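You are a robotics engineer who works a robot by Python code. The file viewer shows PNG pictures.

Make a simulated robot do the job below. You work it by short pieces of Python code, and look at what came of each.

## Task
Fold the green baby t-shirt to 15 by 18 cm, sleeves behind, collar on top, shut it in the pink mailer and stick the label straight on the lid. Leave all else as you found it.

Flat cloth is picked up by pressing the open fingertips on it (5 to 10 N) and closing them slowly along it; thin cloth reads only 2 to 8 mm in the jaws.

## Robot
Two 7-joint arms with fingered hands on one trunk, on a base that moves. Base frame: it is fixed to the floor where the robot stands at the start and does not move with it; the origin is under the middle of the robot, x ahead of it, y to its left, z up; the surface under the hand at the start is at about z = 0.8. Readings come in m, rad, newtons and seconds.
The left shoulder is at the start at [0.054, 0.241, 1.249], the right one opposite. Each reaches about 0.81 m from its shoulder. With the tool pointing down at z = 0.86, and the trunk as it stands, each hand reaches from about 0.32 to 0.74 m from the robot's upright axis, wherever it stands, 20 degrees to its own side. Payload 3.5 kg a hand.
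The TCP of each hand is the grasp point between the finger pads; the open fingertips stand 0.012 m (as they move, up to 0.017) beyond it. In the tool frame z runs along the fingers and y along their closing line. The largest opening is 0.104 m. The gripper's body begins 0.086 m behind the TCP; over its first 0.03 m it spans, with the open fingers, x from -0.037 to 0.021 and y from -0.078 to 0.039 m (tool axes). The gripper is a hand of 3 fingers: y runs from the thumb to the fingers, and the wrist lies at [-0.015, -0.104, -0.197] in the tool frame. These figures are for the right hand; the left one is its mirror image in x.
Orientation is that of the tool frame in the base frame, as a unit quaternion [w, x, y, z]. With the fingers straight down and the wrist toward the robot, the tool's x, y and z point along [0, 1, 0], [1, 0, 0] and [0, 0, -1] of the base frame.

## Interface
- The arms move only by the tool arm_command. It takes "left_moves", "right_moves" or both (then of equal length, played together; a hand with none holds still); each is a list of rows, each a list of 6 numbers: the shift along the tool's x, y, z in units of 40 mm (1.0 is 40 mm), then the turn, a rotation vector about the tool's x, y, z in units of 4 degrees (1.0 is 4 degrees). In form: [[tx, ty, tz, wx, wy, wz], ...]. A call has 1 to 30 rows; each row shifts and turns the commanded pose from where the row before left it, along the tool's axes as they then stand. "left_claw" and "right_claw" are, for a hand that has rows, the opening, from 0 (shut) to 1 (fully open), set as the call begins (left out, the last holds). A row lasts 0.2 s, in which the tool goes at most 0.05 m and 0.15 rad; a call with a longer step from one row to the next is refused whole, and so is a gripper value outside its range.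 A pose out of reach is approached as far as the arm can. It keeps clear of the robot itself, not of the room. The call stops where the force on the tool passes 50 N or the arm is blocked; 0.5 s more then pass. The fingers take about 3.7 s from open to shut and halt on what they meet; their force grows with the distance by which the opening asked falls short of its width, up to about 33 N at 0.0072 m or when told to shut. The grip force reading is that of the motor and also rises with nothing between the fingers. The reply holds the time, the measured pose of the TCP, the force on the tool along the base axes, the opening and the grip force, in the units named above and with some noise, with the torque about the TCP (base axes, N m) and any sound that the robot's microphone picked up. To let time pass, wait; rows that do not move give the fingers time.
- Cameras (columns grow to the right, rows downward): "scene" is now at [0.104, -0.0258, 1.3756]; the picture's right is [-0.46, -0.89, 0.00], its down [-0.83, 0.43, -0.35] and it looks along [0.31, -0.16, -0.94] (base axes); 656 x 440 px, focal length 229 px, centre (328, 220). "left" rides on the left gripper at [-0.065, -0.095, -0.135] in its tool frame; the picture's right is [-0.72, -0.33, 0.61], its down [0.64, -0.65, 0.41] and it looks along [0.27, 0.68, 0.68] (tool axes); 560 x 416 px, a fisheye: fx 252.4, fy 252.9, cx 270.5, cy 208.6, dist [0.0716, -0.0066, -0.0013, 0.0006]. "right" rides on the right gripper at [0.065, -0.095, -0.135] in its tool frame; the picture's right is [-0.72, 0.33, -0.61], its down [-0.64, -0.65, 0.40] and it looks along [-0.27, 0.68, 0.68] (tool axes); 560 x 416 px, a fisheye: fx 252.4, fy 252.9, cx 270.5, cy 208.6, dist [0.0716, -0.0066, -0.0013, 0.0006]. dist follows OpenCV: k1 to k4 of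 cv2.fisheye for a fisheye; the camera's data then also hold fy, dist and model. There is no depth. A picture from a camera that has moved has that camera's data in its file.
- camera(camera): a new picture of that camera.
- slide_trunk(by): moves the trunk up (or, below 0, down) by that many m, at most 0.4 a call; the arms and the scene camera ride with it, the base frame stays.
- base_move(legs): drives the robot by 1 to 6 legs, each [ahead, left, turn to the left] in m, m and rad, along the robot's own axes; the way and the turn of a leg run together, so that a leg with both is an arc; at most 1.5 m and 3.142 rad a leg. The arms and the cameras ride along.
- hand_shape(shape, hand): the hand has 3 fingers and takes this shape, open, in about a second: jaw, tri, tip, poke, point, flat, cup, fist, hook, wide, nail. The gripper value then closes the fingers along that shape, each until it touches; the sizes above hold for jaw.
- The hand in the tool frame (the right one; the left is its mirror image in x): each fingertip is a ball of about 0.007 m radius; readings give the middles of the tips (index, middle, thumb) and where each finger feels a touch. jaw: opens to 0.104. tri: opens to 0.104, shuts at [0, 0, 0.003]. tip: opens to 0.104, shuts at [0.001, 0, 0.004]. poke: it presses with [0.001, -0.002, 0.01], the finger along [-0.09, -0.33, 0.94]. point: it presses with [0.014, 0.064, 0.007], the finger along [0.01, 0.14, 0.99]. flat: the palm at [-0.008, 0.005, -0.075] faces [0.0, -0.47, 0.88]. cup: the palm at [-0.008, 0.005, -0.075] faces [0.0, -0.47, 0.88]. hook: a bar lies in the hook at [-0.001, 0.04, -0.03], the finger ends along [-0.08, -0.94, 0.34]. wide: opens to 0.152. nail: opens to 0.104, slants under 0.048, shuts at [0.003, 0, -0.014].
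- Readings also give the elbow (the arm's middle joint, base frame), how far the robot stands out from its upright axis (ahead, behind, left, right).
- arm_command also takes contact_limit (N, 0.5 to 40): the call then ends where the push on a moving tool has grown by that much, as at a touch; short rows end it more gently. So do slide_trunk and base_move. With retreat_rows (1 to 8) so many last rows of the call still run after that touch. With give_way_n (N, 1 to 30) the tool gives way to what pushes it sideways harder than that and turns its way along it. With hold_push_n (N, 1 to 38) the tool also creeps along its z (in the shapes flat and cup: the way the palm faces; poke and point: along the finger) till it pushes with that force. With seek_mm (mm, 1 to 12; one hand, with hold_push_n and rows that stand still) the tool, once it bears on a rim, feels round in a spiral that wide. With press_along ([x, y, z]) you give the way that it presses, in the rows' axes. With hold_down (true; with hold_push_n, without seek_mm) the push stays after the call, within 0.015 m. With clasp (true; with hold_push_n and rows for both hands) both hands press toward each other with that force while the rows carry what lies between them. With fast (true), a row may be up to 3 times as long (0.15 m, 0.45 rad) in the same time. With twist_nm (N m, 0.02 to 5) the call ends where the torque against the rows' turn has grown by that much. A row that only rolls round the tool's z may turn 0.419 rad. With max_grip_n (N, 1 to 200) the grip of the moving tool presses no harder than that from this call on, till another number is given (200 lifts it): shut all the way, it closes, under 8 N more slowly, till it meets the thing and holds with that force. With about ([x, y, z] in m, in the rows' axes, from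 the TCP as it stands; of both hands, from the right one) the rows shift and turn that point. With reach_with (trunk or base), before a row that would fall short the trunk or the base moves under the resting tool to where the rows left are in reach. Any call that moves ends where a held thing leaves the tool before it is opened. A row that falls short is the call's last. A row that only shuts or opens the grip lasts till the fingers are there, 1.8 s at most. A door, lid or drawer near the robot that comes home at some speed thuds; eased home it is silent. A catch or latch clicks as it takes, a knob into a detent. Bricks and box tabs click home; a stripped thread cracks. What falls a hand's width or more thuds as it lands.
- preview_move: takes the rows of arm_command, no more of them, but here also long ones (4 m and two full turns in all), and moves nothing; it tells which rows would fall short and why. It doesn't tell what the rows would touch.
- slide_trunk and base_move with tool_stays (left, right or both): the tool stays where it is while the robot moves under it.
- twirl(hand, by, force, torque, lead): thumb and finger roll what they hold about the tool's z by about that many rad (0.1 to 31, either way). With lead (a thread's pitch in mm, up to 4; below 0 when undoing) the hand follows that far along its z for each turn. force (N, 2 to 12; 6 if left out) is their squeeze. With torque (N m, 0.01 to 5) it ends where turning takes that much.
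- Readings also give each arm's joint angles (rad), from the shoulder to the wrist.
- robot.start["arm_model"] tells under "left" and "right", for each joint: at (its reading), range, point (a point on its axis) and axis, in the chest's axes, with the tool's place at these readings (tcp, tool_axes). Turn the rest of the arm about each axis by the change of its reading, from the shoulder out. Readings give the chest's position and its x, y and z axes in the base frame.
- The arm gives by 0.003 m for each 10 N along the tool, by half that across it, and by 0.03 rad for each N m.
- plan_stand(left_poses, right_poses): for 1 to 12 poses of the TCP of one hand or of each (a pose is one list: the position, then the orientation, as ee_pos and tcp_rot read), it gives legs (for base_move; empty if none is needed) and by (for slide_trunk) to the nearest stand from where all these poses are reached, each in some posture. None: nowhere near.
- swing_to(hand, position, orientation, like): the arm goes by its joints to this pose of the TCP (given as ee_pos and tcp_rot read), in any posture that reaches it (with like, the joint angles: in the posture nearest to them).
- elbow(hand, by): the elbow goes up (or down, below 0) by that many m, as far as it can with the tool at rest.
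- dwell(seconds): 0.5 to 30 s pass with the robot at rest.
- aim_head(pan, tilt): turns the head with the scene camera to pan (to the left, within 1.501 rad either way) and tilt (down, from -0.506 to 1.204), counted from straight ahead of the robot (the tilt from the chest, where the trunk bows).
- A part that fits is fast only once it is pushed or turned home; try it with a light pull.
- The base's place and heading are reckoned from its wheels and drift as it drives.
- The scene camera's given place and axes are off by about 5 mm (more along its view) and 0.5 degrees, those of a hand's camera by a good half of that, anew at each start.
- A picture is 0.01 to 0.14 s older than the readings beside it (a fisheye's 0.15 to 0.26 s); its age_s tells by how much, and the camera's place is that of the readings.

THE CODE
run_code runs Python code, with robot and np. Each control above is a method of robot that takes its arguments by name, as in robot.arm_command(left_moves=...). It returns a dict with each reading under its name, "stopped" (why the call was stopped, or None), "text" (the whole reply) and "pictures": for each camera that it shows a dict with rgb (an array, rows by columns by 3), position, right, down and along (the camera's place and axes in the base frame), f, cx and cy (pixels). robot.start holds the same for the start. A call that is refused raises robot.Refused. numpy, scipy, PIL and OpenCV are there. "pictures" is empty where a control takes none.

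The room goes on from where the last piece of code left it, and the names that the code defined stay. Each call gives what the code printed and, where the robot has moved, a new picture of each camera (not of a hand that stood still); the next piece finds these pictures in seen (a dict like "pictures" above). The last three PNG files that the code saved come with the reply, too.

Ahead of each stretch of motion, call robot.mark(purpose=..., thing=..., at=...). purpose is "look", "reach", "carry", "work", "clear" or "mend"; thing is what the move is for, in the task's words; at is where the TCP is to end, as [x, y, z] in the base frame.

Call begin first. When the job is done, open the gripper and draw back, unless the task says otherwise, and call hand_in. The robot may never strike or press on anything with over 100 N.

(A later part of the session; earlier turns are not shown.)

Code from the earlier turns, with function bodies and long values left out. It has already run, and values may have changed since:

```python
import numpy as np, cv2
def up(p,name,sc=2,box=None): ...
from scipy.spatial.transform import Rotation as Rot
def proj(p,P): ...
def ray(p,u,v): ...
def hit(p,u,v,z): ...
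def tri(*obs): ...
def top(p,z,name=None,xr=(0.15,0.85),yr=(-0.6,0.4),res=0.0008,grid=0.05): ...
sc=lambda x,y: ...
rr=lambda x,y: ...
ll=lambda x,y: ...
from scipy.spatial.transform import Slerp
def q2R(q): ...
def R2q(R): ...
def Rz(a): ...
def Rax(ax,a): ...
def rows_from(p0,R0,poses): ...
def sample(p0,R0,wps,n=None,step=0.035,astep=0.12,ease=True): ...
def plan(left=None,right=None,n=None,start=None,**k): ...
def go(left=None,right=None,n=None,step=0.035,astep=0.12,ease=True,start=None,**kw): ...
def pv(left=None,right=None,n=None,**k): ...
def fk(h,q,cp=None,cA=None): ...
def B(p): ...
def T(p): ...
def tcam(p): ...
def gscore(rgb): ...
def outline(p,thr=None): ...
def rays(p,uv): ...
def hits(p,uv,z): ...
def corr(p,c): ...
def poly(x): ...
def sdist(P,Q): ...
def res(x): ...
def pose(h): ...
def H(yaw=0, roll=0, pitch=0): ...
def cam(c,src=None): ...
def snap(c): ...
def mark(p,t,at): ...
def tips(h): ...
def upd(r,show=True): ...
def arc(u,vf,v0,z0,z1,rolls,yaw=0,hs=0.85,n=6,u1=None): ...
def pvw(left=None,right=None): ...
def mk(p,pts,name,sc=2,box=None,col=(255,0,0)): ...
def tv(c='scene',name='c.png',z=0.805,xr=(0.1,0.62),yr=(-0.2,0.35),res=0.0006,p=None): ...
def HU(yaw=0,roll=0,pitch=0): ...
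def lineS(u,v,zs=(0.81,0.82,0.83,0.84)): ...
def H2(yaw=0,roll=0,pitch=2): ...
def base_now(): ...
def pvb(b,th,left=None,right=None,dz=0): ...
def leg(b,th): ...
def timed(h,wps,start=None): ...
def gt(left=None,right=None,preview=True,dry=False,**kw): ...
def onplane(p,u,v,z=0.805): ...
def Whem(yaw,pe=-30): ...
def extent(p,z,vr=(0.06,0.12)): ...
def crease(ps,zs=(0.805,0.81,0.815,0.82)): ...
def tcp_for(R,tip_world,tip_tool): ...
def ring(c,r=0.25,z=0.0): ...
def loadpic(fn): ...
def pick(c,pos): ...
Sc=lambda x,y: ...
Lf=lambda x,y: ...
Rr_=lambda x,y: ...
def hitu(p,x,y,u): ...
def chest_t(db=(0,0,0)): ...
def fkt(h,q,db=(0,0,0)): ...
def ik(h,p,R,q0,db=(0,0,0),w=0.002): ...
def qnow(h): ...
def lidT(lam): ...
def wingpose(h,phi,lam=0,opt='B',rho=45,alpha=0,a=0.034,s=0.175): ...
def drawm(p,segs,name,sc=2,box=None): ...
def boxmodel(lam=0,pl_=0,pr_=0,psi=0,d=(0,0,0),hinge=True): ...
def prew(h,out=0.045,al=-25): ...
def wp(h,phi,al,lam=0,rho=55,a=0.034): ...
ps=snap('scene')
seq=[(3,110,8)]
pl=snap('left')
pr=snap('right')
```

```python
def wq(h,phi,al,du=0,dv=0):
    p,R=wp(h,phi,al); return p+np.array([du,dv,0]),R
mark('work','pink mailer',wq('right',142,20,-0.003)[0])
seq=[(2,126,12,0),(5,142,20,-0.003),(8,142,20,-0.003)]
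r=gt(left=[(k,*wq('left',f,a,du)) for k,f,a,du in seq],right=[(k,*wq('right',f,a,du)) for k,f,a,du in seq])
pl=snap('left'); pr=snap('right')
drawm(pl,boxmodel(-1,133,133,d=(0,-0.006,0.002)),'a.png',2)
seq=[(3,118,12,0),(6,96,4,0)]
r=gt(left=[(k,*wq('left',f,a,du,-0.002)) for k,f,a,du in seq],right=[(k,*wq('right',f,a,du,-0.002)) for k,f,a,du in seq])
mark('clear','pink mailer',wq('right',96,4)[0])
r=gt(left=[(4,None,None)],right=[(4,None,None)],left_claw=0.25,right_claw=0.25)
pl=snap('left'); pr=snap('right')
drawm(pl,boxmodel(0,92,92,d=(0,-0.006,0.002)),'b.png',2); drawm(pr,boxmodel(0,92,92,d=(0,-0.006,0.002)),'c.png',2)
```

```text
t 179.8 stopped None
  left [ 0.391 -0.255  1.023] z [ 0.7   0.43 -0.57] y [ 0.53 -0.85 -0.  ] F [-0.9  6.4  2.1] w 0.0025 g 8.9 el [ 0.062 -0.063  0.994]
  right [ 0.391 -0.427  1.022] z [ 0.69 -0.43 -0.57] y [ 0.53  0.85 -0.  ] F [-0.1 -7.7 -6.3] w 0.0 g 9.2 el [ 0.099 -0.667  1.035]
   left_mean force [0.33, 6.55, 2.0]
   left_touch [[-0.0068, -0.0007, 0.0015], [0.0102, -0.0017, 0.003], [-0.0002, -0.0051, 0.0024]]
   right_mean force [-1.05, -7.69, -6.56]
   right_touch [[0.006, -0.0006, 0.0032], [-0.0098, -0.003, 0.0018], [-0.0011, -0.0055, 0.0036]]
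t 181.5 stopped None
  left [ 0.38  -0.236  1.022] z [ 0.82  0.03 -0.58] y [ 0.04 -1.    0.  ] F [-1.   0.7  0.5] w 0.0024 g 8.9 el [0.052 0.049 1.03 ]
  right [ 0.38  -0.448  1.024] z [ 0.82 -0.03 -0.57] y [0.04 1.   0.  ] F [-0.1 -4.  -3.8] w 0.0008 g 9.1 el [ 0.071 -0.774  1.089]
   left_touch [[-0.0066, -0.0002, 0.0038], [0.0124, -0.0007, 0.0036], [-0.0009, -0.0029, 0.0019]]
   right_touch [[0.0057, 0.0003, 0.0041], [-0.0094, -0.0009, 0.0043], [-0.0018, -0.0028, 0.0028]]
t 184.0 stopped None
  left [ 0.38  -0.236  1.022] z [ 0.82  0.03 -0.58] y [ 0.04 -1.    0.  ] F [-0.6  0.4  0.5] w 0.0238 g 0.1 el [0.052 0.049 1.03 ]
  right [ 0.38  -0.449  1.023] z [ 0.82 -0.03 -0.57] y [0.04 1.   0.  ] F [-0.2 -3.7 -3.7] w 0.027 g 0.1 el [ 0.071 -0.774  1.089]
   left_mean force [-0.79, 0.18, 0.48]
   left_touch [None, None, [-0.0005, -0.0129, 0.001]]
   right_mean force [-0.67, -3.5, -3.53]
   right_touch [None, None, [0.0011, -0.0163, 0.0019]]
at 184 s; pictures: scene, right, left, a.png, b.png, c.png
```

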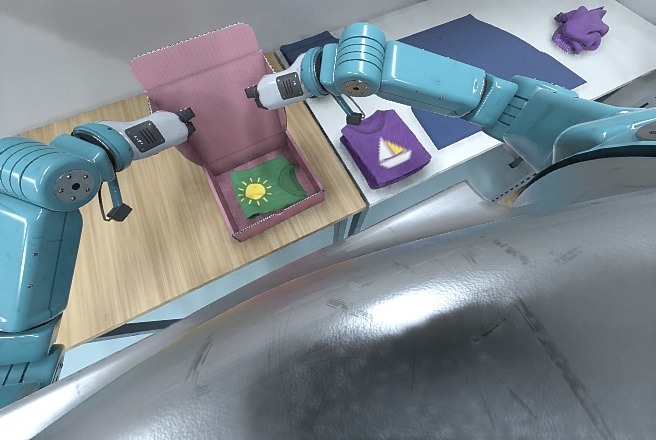

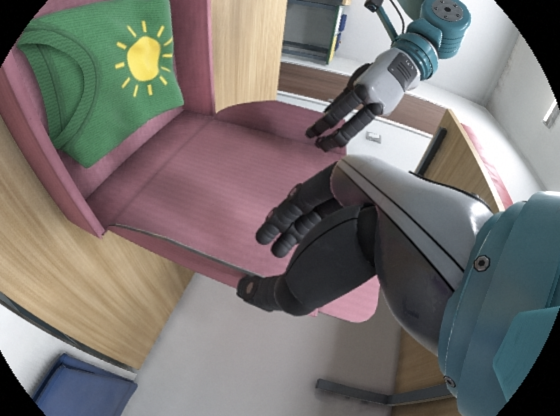

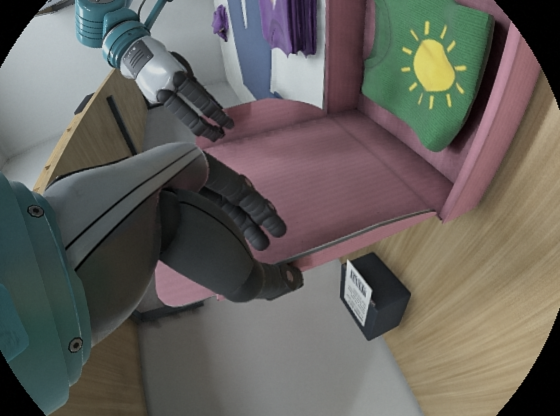

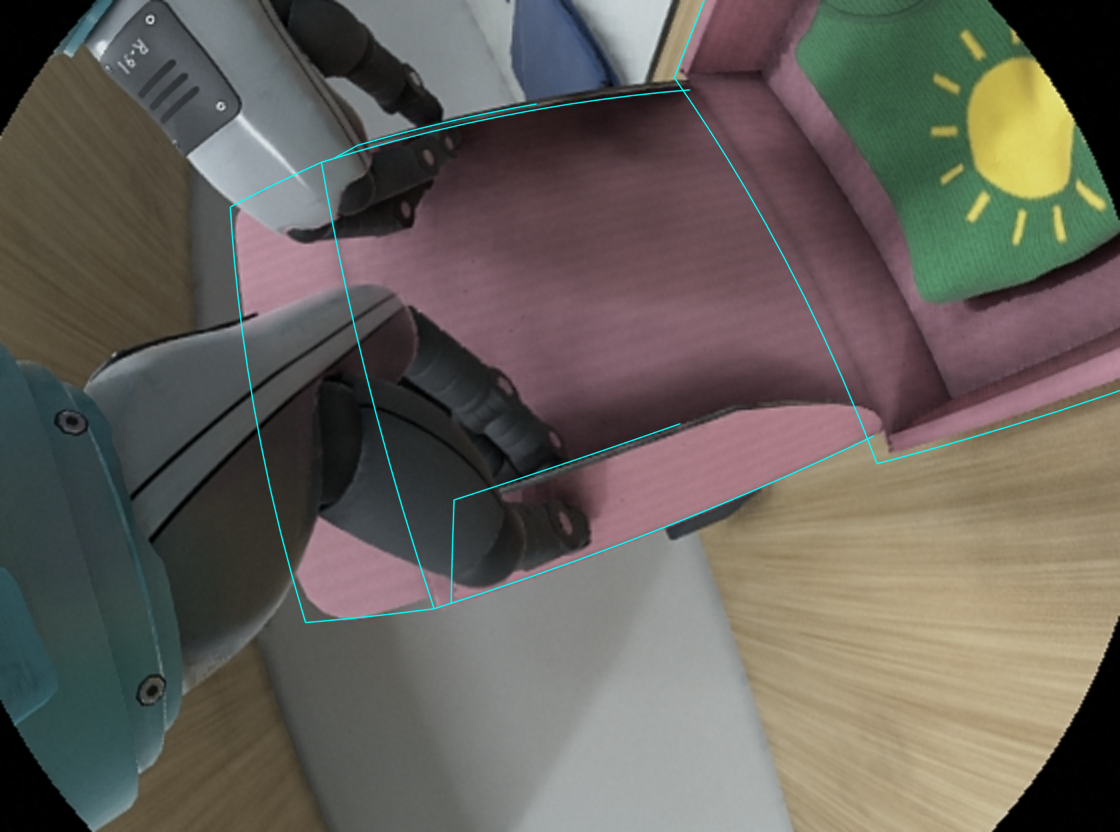

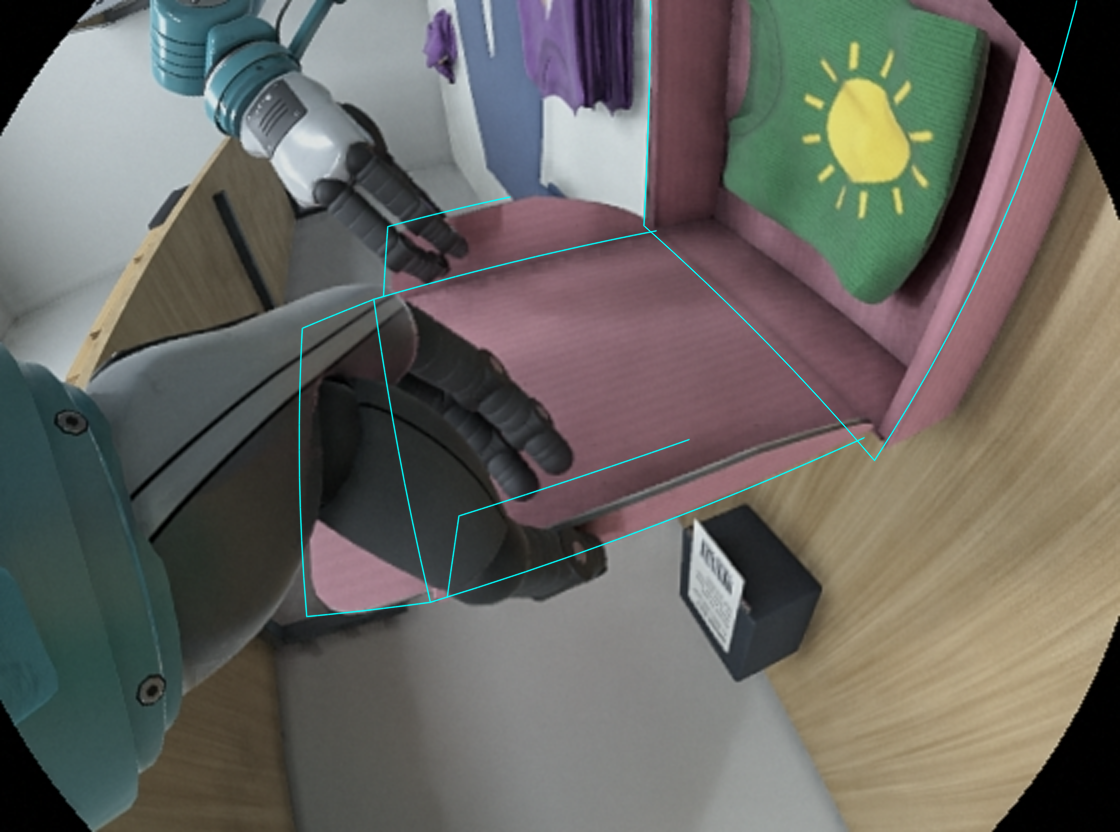

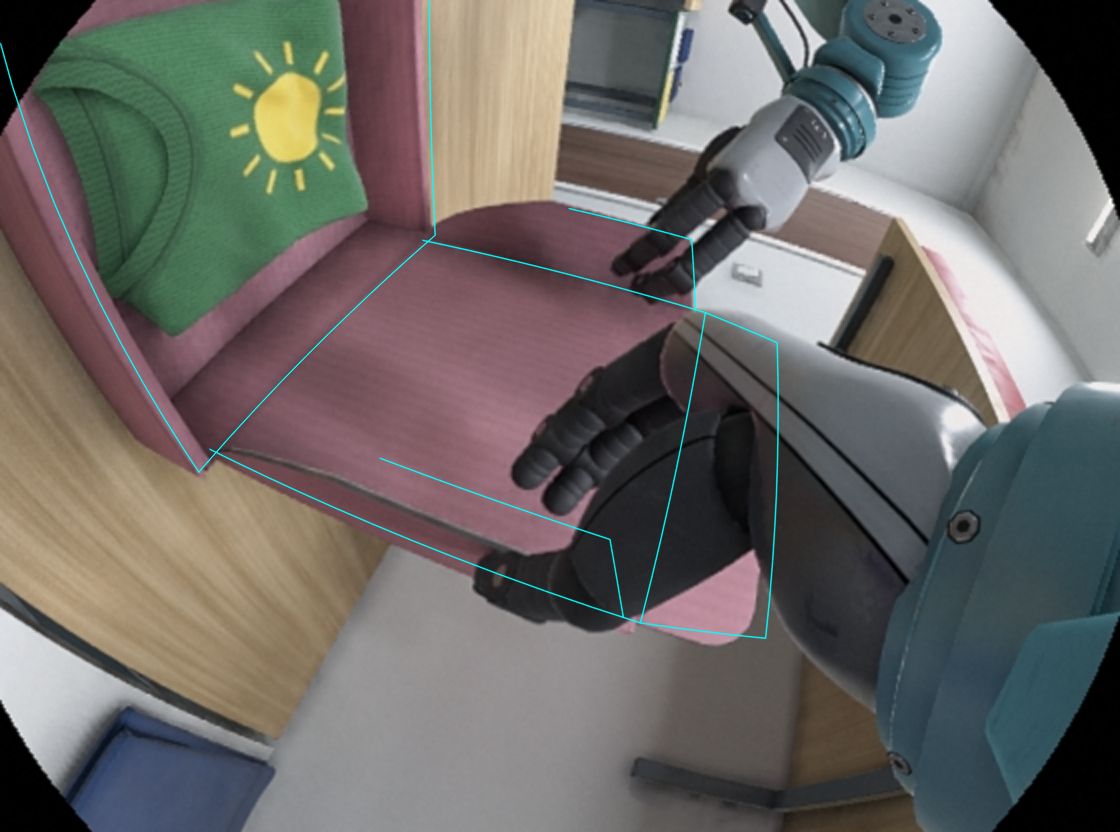

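```python
mark('reach','pink mailer',(0.402,-0.346,1.158))
pL,RL=pose('left');pR,RR=pose('right')
HL=H(-65,0,50);HR=H(65,0,50)
L=[(2,pL+[-0.004,0.005,0.002],RL),(5,pL+[-0.048,0.012,0.02],RL),(9,(0.325,-0.16,1.05),Slerp([0,1],Rot.from_matrix([RL,HL]))(0.45).as_matrix()),(16,(0.365,-0.14,1.045),HL)]
Rw=[(2,pR+[-0.004,-0.005,0.002],RR),(5,pR+[-0.048,-0.008,0.025],RR),(12,(0.345,-0.39,1.15),Slerp([0,1],Rot.from_matrix([RR,H(0,0,22)]))(0.56).as_matrix()),(18,(0.402,-0.346,1.158),H(0,0,22))]
r=gt(left=L,right=Rw,left_claw=0.36,right_claw=0.36)
ps=snap('scene'); pl=snap('left'); pr=snap('right')
M=boxmodel(0,70,70,d=(0,-0.007,0.002))
drawm(ps,M,'a.png',4,(90,0,370,260));drawm(pl,M,'b.png',2); drawm(pr,M,'c.png',2)
```

```text
t 188.0 stopped None
  left [ 0.366 -0.141  1.045] z [ 0.32 -0.7  -0.64] y [ 0.27 -0.58  0.77] F [ 0.3 -1.7  1.6] w 0.0363 g 0.0 el [0.015 0.085 1.036]
  right [ 0.402 -0.345  1.157] z [ 0.37  0.   -0.93] y [0.93 0.01 0.37] F [ 0.3 -0.7 -1.3] w 0.037 g 0.0 el [ 0.186 -0.586  1.141]
at 188 s; pictures: scene, right, left, a.png, b.png, c.png
```

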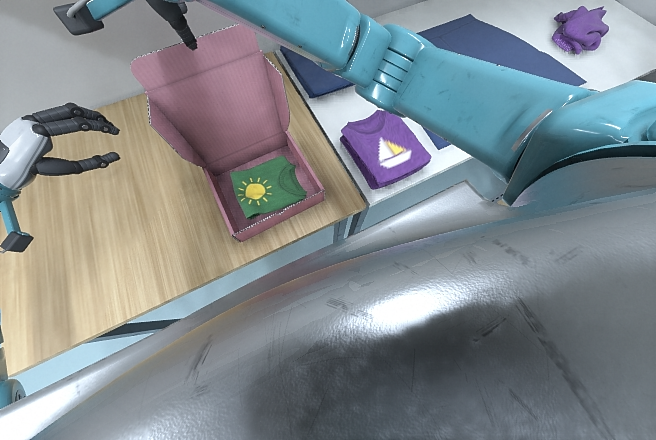

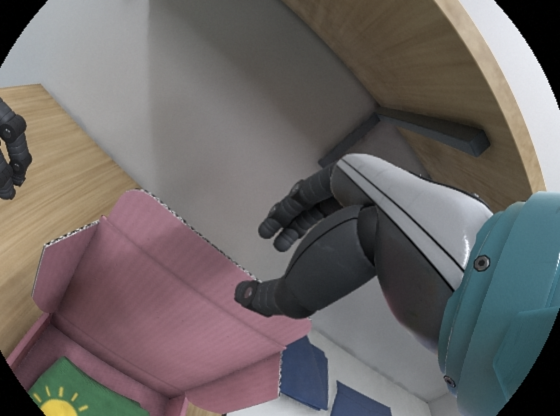

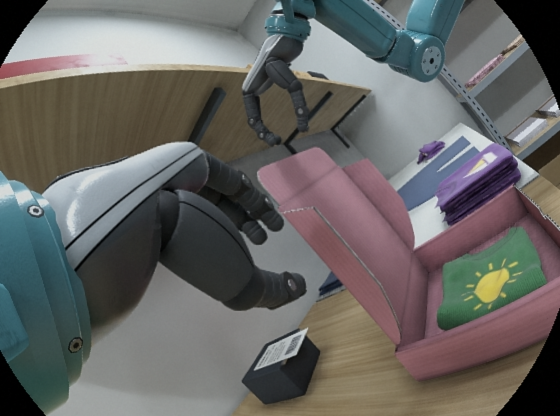

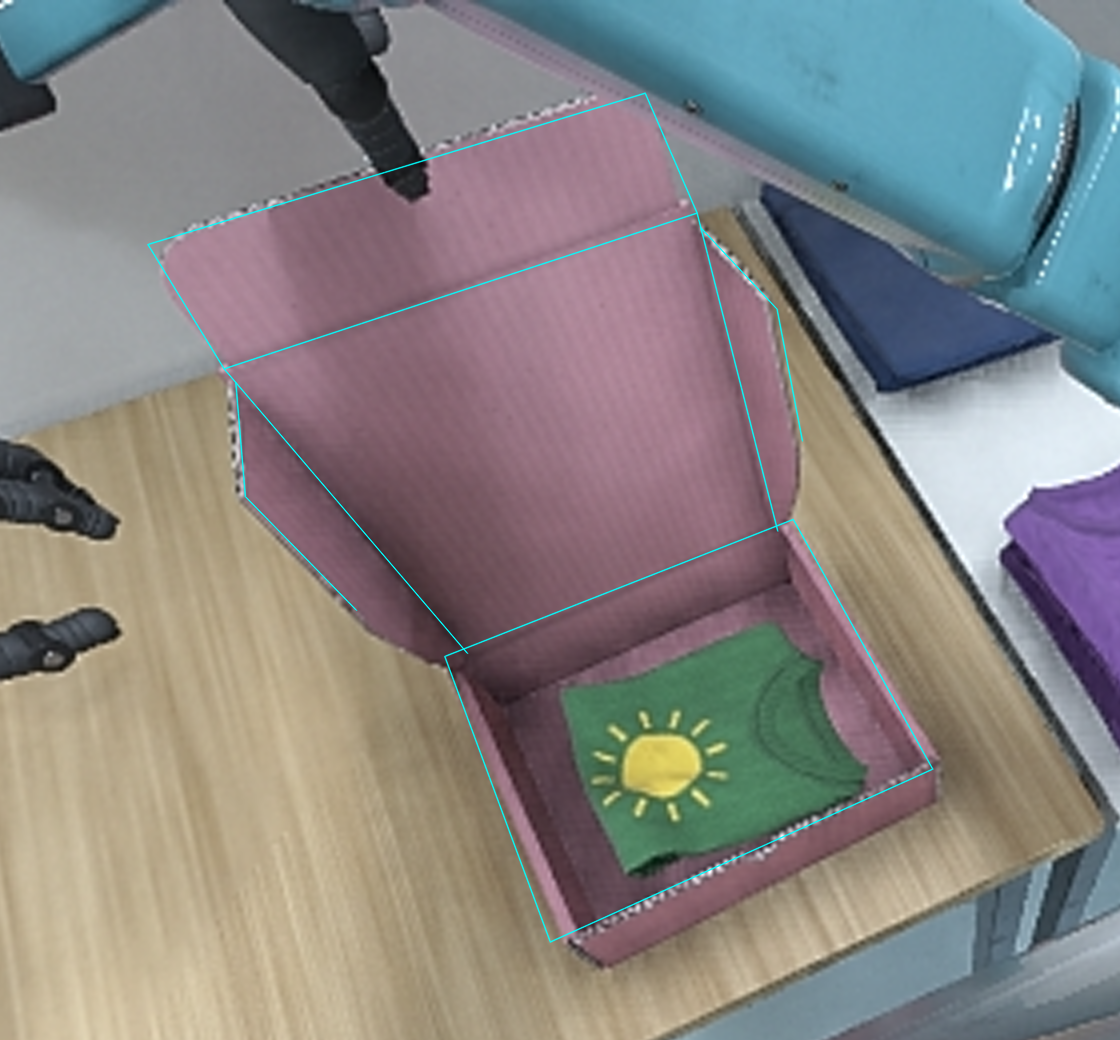

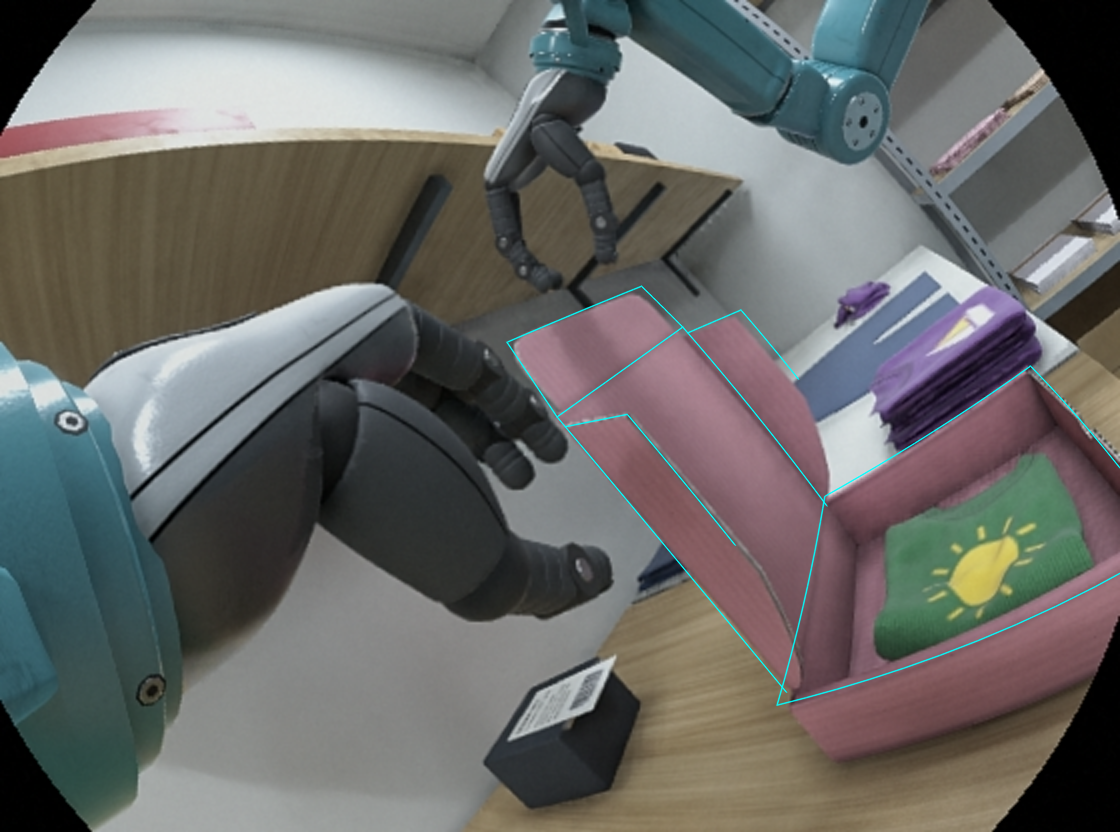

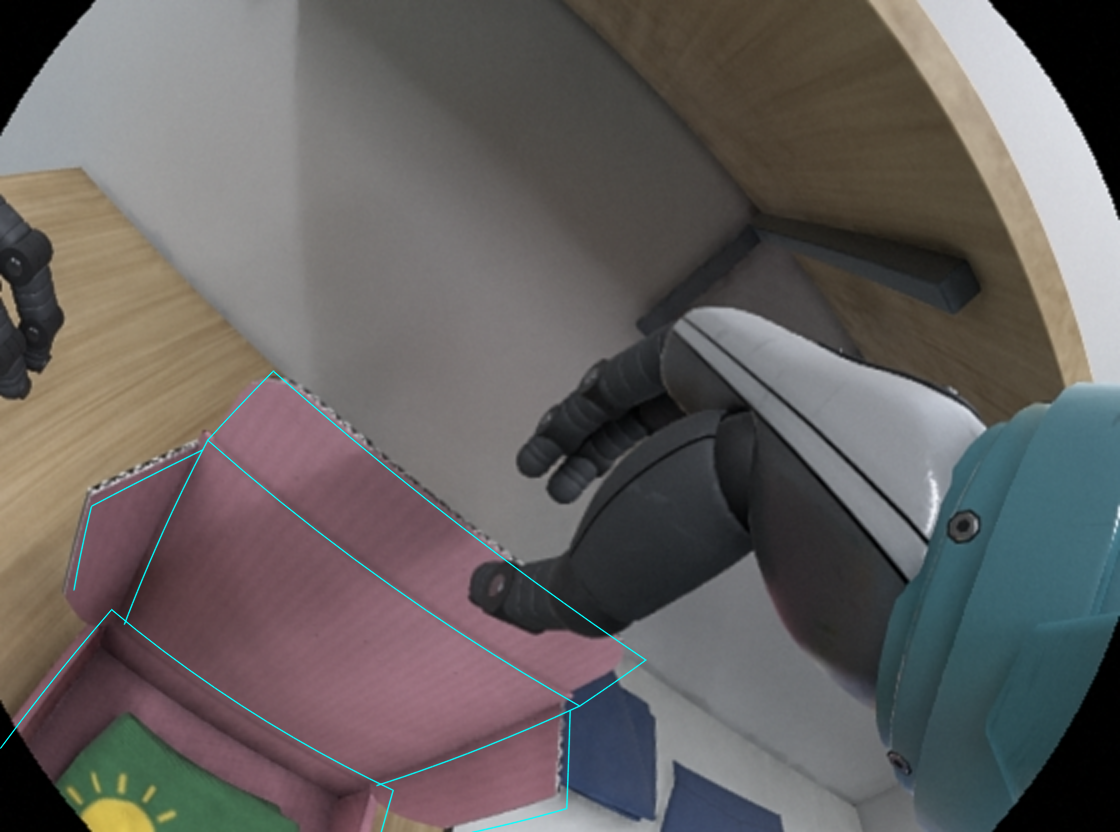

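```python
BX=dict(u=0.415,v=-0.347,g=2.0)
def bw(x,b=None):   # box-local (du from hinge, dv from centre, z) -> table
    b=b or BX; x=np.array(x,float); return Rz(b['g'])@x+np.array([b['u'],b['v'],0])
LL=0.218; HZ=0.858; CW=0.1105
def lidp(s,a,v,lam,b=None):  # s along lid from hinge, a toward inner side
    l=np.radians(lam); return bw((-s*np.sin(l)-a*np.cos(l),v,HZ+s*np.cos(l)-a*np.sin(l)),b)
def wingp(sg,s,a,phi,lam,b=None):
    f=np.radians(phi); return lidp(s,a*np.sin(f),sg*(CW+a*np.cos(f)),lam,b)
def tuckp(v,a,psi,lam,b=None):
    f=np.radians(psi); return lidp(LL+a*np.cos(f),a*np.sin(f),v,lam,b)
def bm(lam=0,pl_=70,pr_=70,psi=0,b=None):
    S=[[bw((x,y,.862),b) for x,y in((-.218,.1245),(.001,.1245),(.001,-.1245),(-.218,-.1245),(-.218,.1245))]]
    S.append([lidp(s_,0,v,lam,b) for s_,v in((0,CW),(LL,CW),(LL,-CW),(0,-CW))])
    for sg,ph in((1,pl_),(-1,pr_)): S.append([wingp(sg,s_,a,ph,lam,b) for s_,a in((.211,0),(.195,.05),(.088,.05),(.05,.035),(.015,.012),(.008,0))])
    S.append([tuckp(v,a,psi,lam,b) for v,a in((CW,0),(.104,.052),(-.104,.052),(-CW,0))])
    return S
S7=dict(scene=ps,left=pl,right=pr)
M=bm(0,70,72,0)
drawm(ps,M,'a.png',5,(110,10,340,250));drawm(pl,M,'b.png',3,(230,120,560,400)); drawm(pr,M,'c.png',3,(0,160,350,416))
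```

```text
at 188 s; pictures: a.png, b.png, c.png
```

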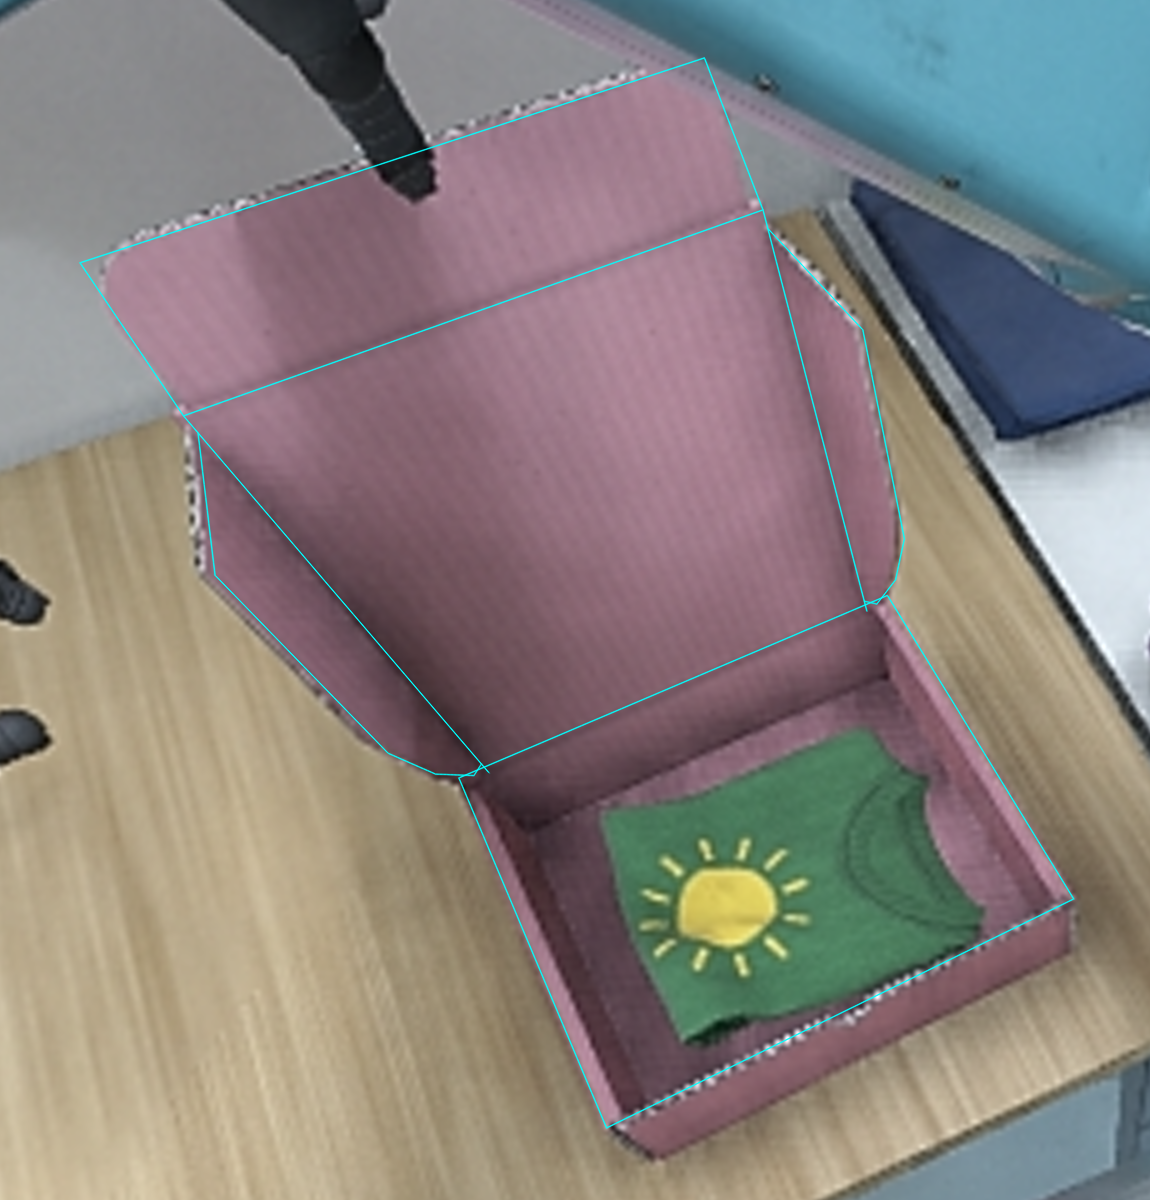

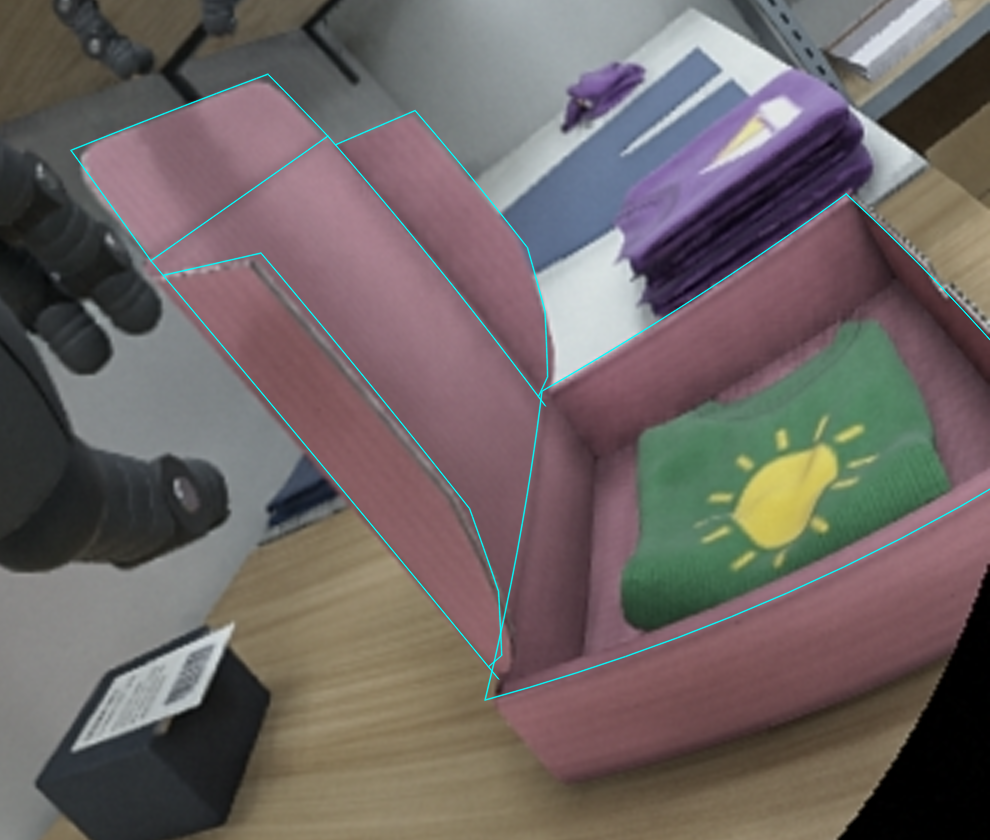

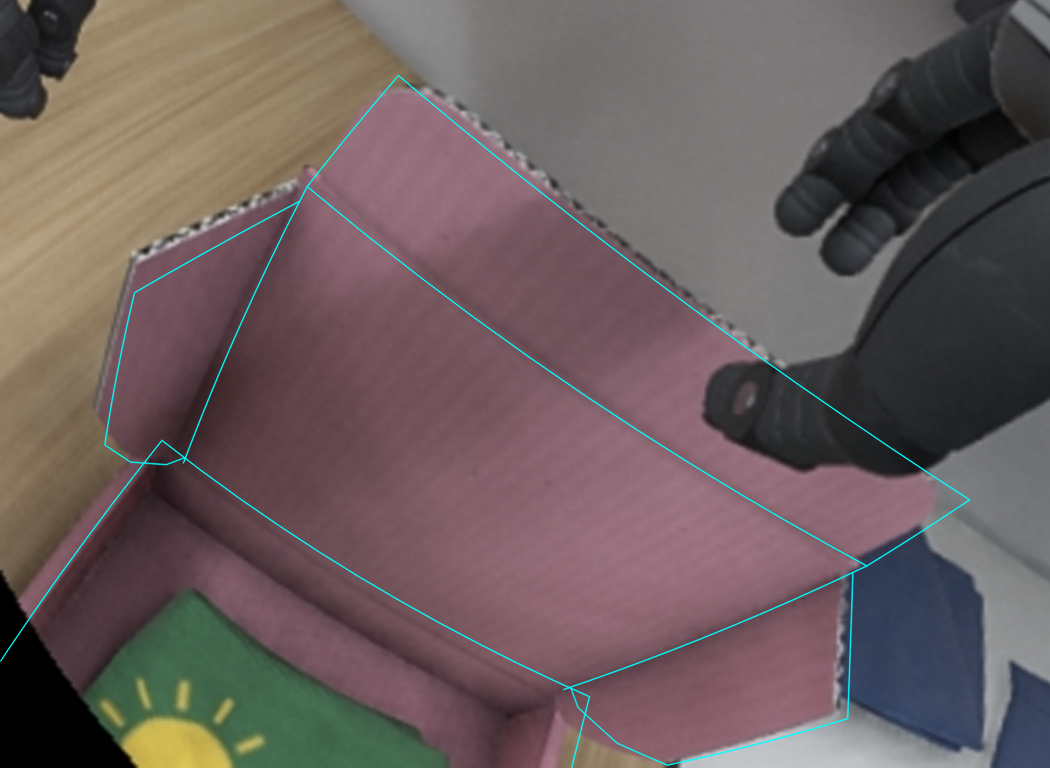

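```python
BX=dict(u=0.416,v=-0.346,g=2.0)
def tk(psi,pitch,a=0.037):
    lam=-0.4*np.degrees(np.arctan2(a*np.sin(np.radians(psi)),LL+a*np.cos(np.radians(psi))))
    return tuckp(0.0,a,psi,lam),H(BX['g'],0,pitch)
mark('reach','pink mailer',tk(10,24)[0])
r=gt(right=[(5,tk(3,22)[0]+[-0.001,0,0.001],tk(3,22)[1])],right_claw=0.26)
r=gt(right=[(3,None,None),(7,*tk(16,26))],right_claw=0,max_grip_n=10)
mark('work','pink mailer',tk(120,90)[0])
r=gt(right=[(2,*tk(30,36)),(4,*tk(45,47)),(6,*tk(60,57))],contact_limit=12)
ps=snap('scene'); pl=snap('left'); pr=snap('right')
M=bm(-3,66,72,55);drawm(pl,M,'b.png',3,(230,90,560,400))
```

```text
t 189.5 stopped None
  left [ 0.366 -0.141  1.045] z [ 0.32 -0.7  -0.64] y [ 0.27 -0.58  0.77] F [-0.1 -1.7  1.5] w 0.0363 g 0.0 el [0.015 0.085 1.036]
  right [ 0.414 -0.347  1.114] z [ 0.38  0.01 -0.93] y [0.92 0.03 0.38] F [ 0.7 -0.9 -1.6] w 0.0278 g 0.1 el [ 0.179 -0.607  1.129]
t 192.6 stopped None
  left [ 0.366 -0.141  1.045] z [ 0.32 -0.7  -0.64] y [ 0.27 -0.58  0.77] F [-0.2 -2.   1.4] w 0.0363 g 0.0 el [0.015 0.085 1.036]
  right [ 0.41  -0.347  1.113] z [ 0.44  0.01 -0.9 ] y [0.9  0.03 0.44] F [ 0.2 -2.1  0.9] w 0.0008 g 9.6 el [ 0.175 -0.612  1.12 ]
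   right_touch [[0.0049, 0.0006, 0.0024], [-0.0101, 0.0013, 0.0017], [0.0006, -0.0032, 0.0045]]
t 194.3 stopped stopped in row 6 (right hand): the force on the tool changed by as much as was asked; the commanded pose now lies on the row's line, as far along as the tool got
  left [ 0.365 -0.141  1.045] z [ 0.32 -0.7  -0.64] y [ 0.27 -0.58  0.77] F [-0.2 -2.1  1.6] w 0.0363 g 0.0 el [0.015 0.085 1.036]
  right [ 0.398 -0.346  1.108] z [ 0.75  0.03 -0.66] y [0.66 0.02 0.75] F [-0.2 -2.3 -1.8] w 0.003 g 10.0 el [ 0.15  -0.637  1.085]
   right_touch [[0.0078, 0.0091, -0.0113], [-0.0107, 0.0024, 0.0006], [0.0014, -0.0023, 0.0037]]
   stopped in row 6 (right hand) the force on the tool changed by as much as was asked; the commanded pose now lies on the row's line, as far along as the tool got
at 195 s; pictures: scene, right, b.png
```

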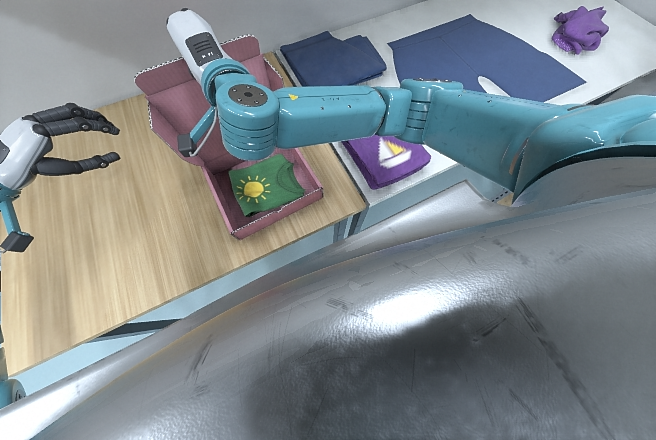

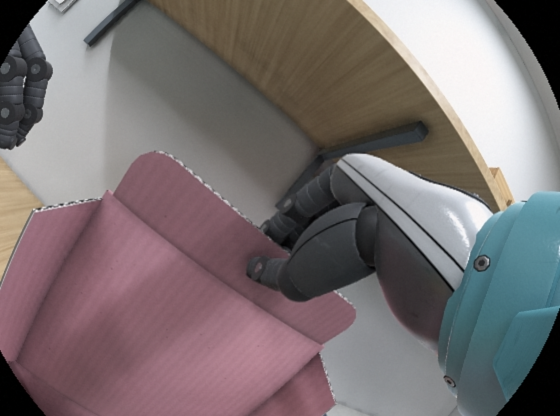

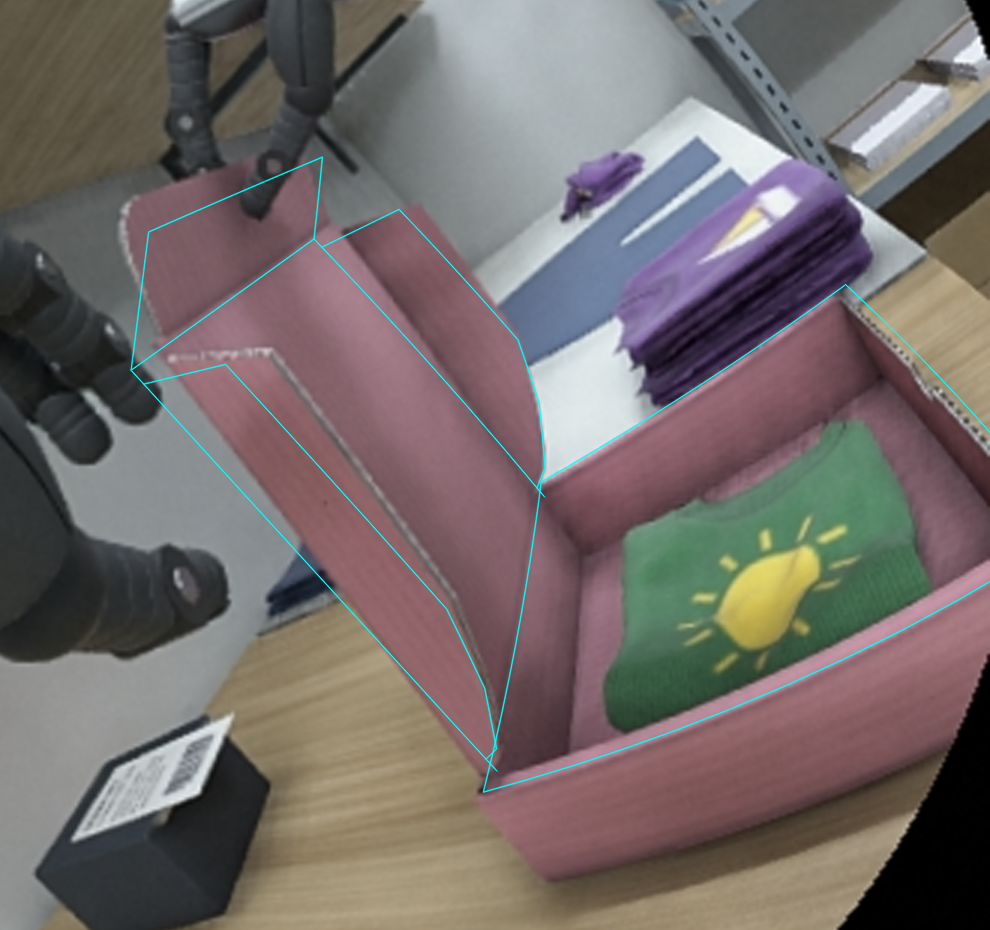

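```python
print(r['text'])
M=bm(3,66,72,12);drawm(pl,M,'b.png',4,(230,110,450,360));drawm(pr,M,'c.png',3,(0,130,400,416));drawm(ps,M,'a.png',5,(110,10,340,250))
print(tips('right'))
```

```text
clock: 194.3
left_ee_pos: [0.3375, -0.1987, 1.0454]
left_tcp_rot: [0.419, 0.898, 0.119, 0.055]
left_force: [-0.5, -2.0, 1.6]
left_wrist_torque: [0.31, 0.04, 0.09]
left_gripper_width: 0.0363
left_finger_force: 0.0
left_shape: jaw
left_fingertips: [[-0.0059, 0.0245, 0.0038], [0.011, 0.0265, 0.0041], [0.0, -0.0272, 0.0028]]
left_joint angles: [0.454, 0.668, -0.157, 1.593, 2.049, -1.04, -1.213]
left_elbow: [0.029, 0.081, 1.036]
right_ee_pos: [0.3368, -0.4062, 1.1081]
right_tcp_rot: [0.306, 0.685, 0.6, 0.276]
right_force: [-0.6, -2.2, -1.8]
right_wrist_torque: [0.1, -0.28, 0.42]
right_gripper_width: 0.003
right_finger_force: 10.0
right_shape: jaw
right_fingertips: [[0.0057, 0.006, 0.0031], [-0.0115, 0.0064, 0.0028], [0.0009, -0.0081, 0.0021]]
right_touch: [[0.0078, 0.0091, -0.0113], [-0.0107, 0.0024, 0.0006], [0.0014, -0.0023, 0.0037]]
right_joint angles: [1.045, 0.281, -1.269, 2.005, -0.424, -1.534, 1.257]
right_elbow: [0.045, -0.653, 1.0849]
right joints allow a turn about the tool's z of: [1.396, -5.236]
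trunk travel left (down, up): [-0.347, 0.407]
robot x, y, heading: [-0.2018, -0.3081, -0.166]
stands out: [0.57, 0.24, 0.49, 0.36]
chest position: [-0.1703, -0.3154, 1.2524]
chest axes: [[0.9821, -0.1639, -0.0927], [0.1646, 0.9864, 0.0003], [0.0914, -0.0155, 0.9957]]
head pan, tilt: [-0.475, 1.21]
stopped in row 6 (right hand): the force on the tool changed by as much as was asked; the commanded pose now lies on the row's line, as far along as the tool got
[[ 0.404 -0.34   1.111]
 [ 0.405 -0.357  1.111]
 [ 0.395 -0.345  1.101]]
at 195 s; pictures: b.png, c.png, a.png
```

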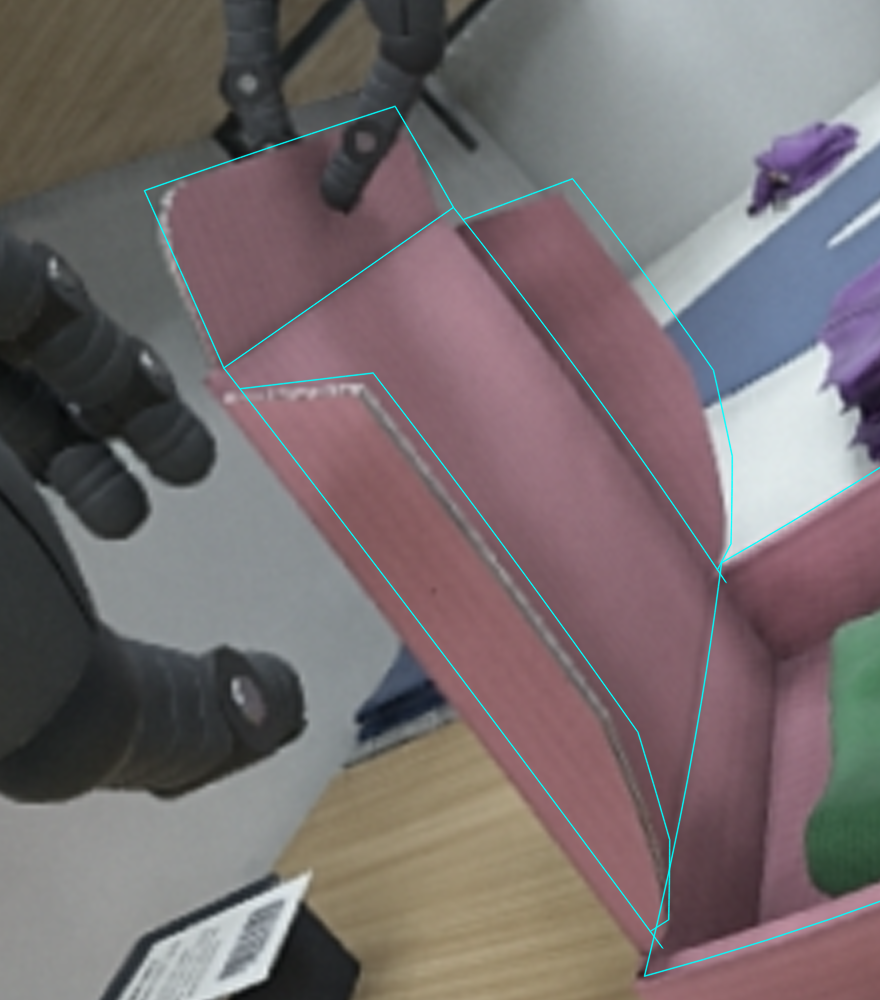

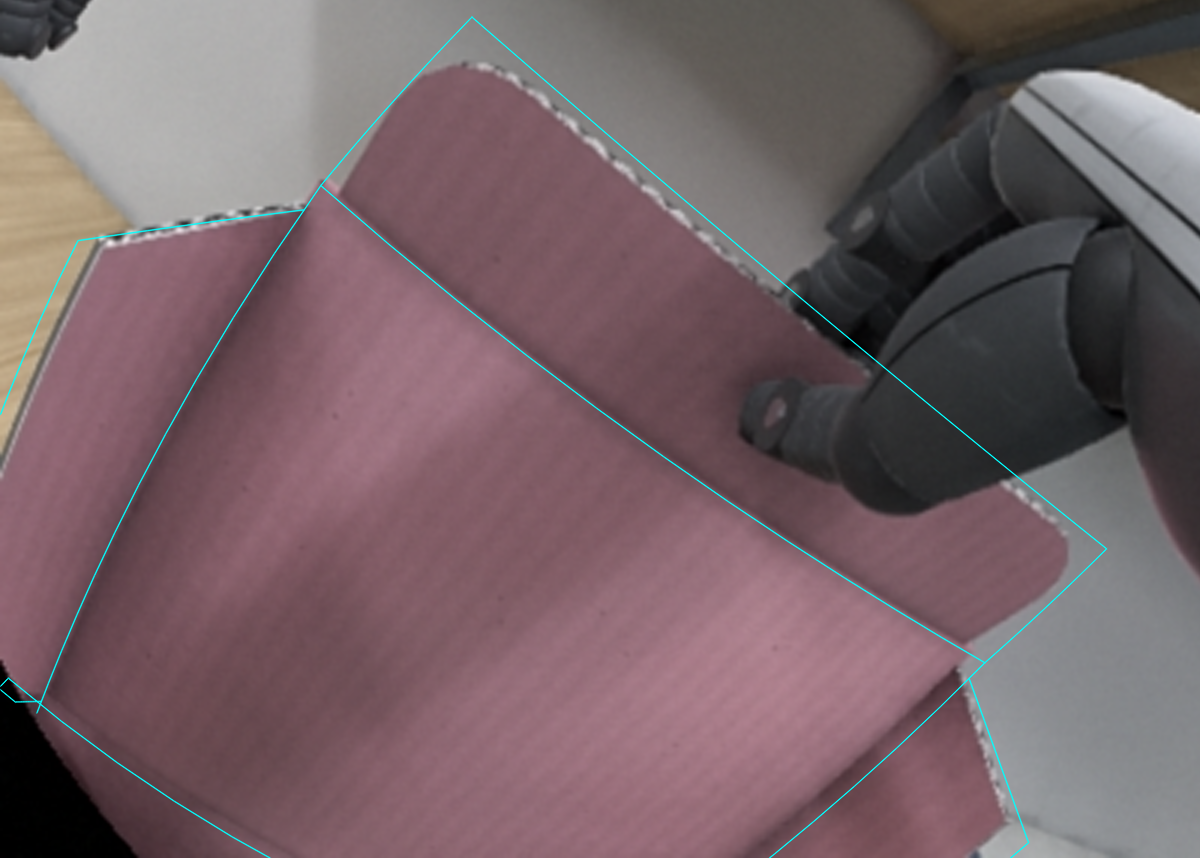

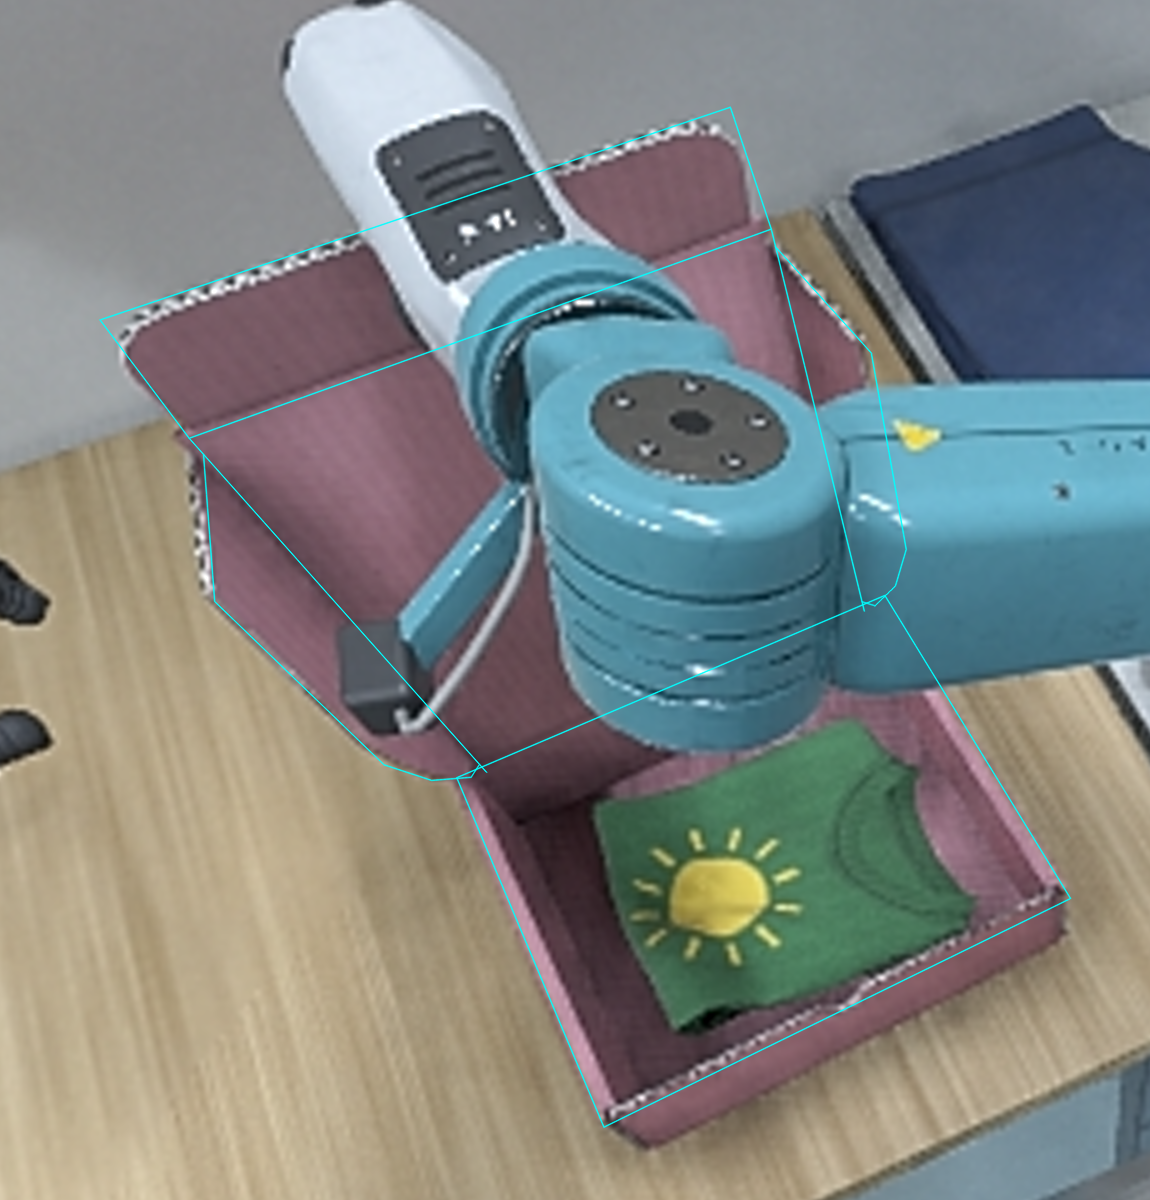

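```python
vv=-0.346;g=2
mark('work','pink mailer',(0.411,vv,1.061))
r=gt(right=[(2,(0.405,vv,1.103),H(g,0,52)),(4,(0.409,vv,1.094),H(g,0,60)),(6,(0.410,vv,1.083),H(g,0,69)),(8,(0.411,vv,1.071),H(g,0,79)),(10,(0.411,vv,1.061),H(g,0,87)),(12,None,None)],contact_limit=22)
ps=snap('scene'); pl=snap('left'); pr=snap('right')
M=bm(-8,66,72,112);drawm(pl,M,'b.png',3,(230,90,560,400))
```

```text
t 197.3 stopped None
  left [ 0.365 -0.141  1.045] z [ 0.32 -0.7  -0.64] y [ 0.27 -0.58  0.77] F [-0.  -1.6  1.5] w 0.0363 g 0.0 el [0.015 0.085 1.037]
  right [ 0.411 -0.346  1.065] z [ 1.    0.04 -0.04] y [0.04 0.   1.  ] F [-0. -3.  4.] w 0.0022 g 9.2 el [ 0.125 -0.622  1.049]
   left_mean force [-0.26, -1.53, 1.45]
   right_mean force [-0.5, -3.03, 3.6]
   right_touch [[0.0049, 0.002, 0.0056], [-0.0104, 0.0021, 0.0069], [0.0007, -0.004, -0.0017]]
at 197 s; pictures: scene, right, b.png
```

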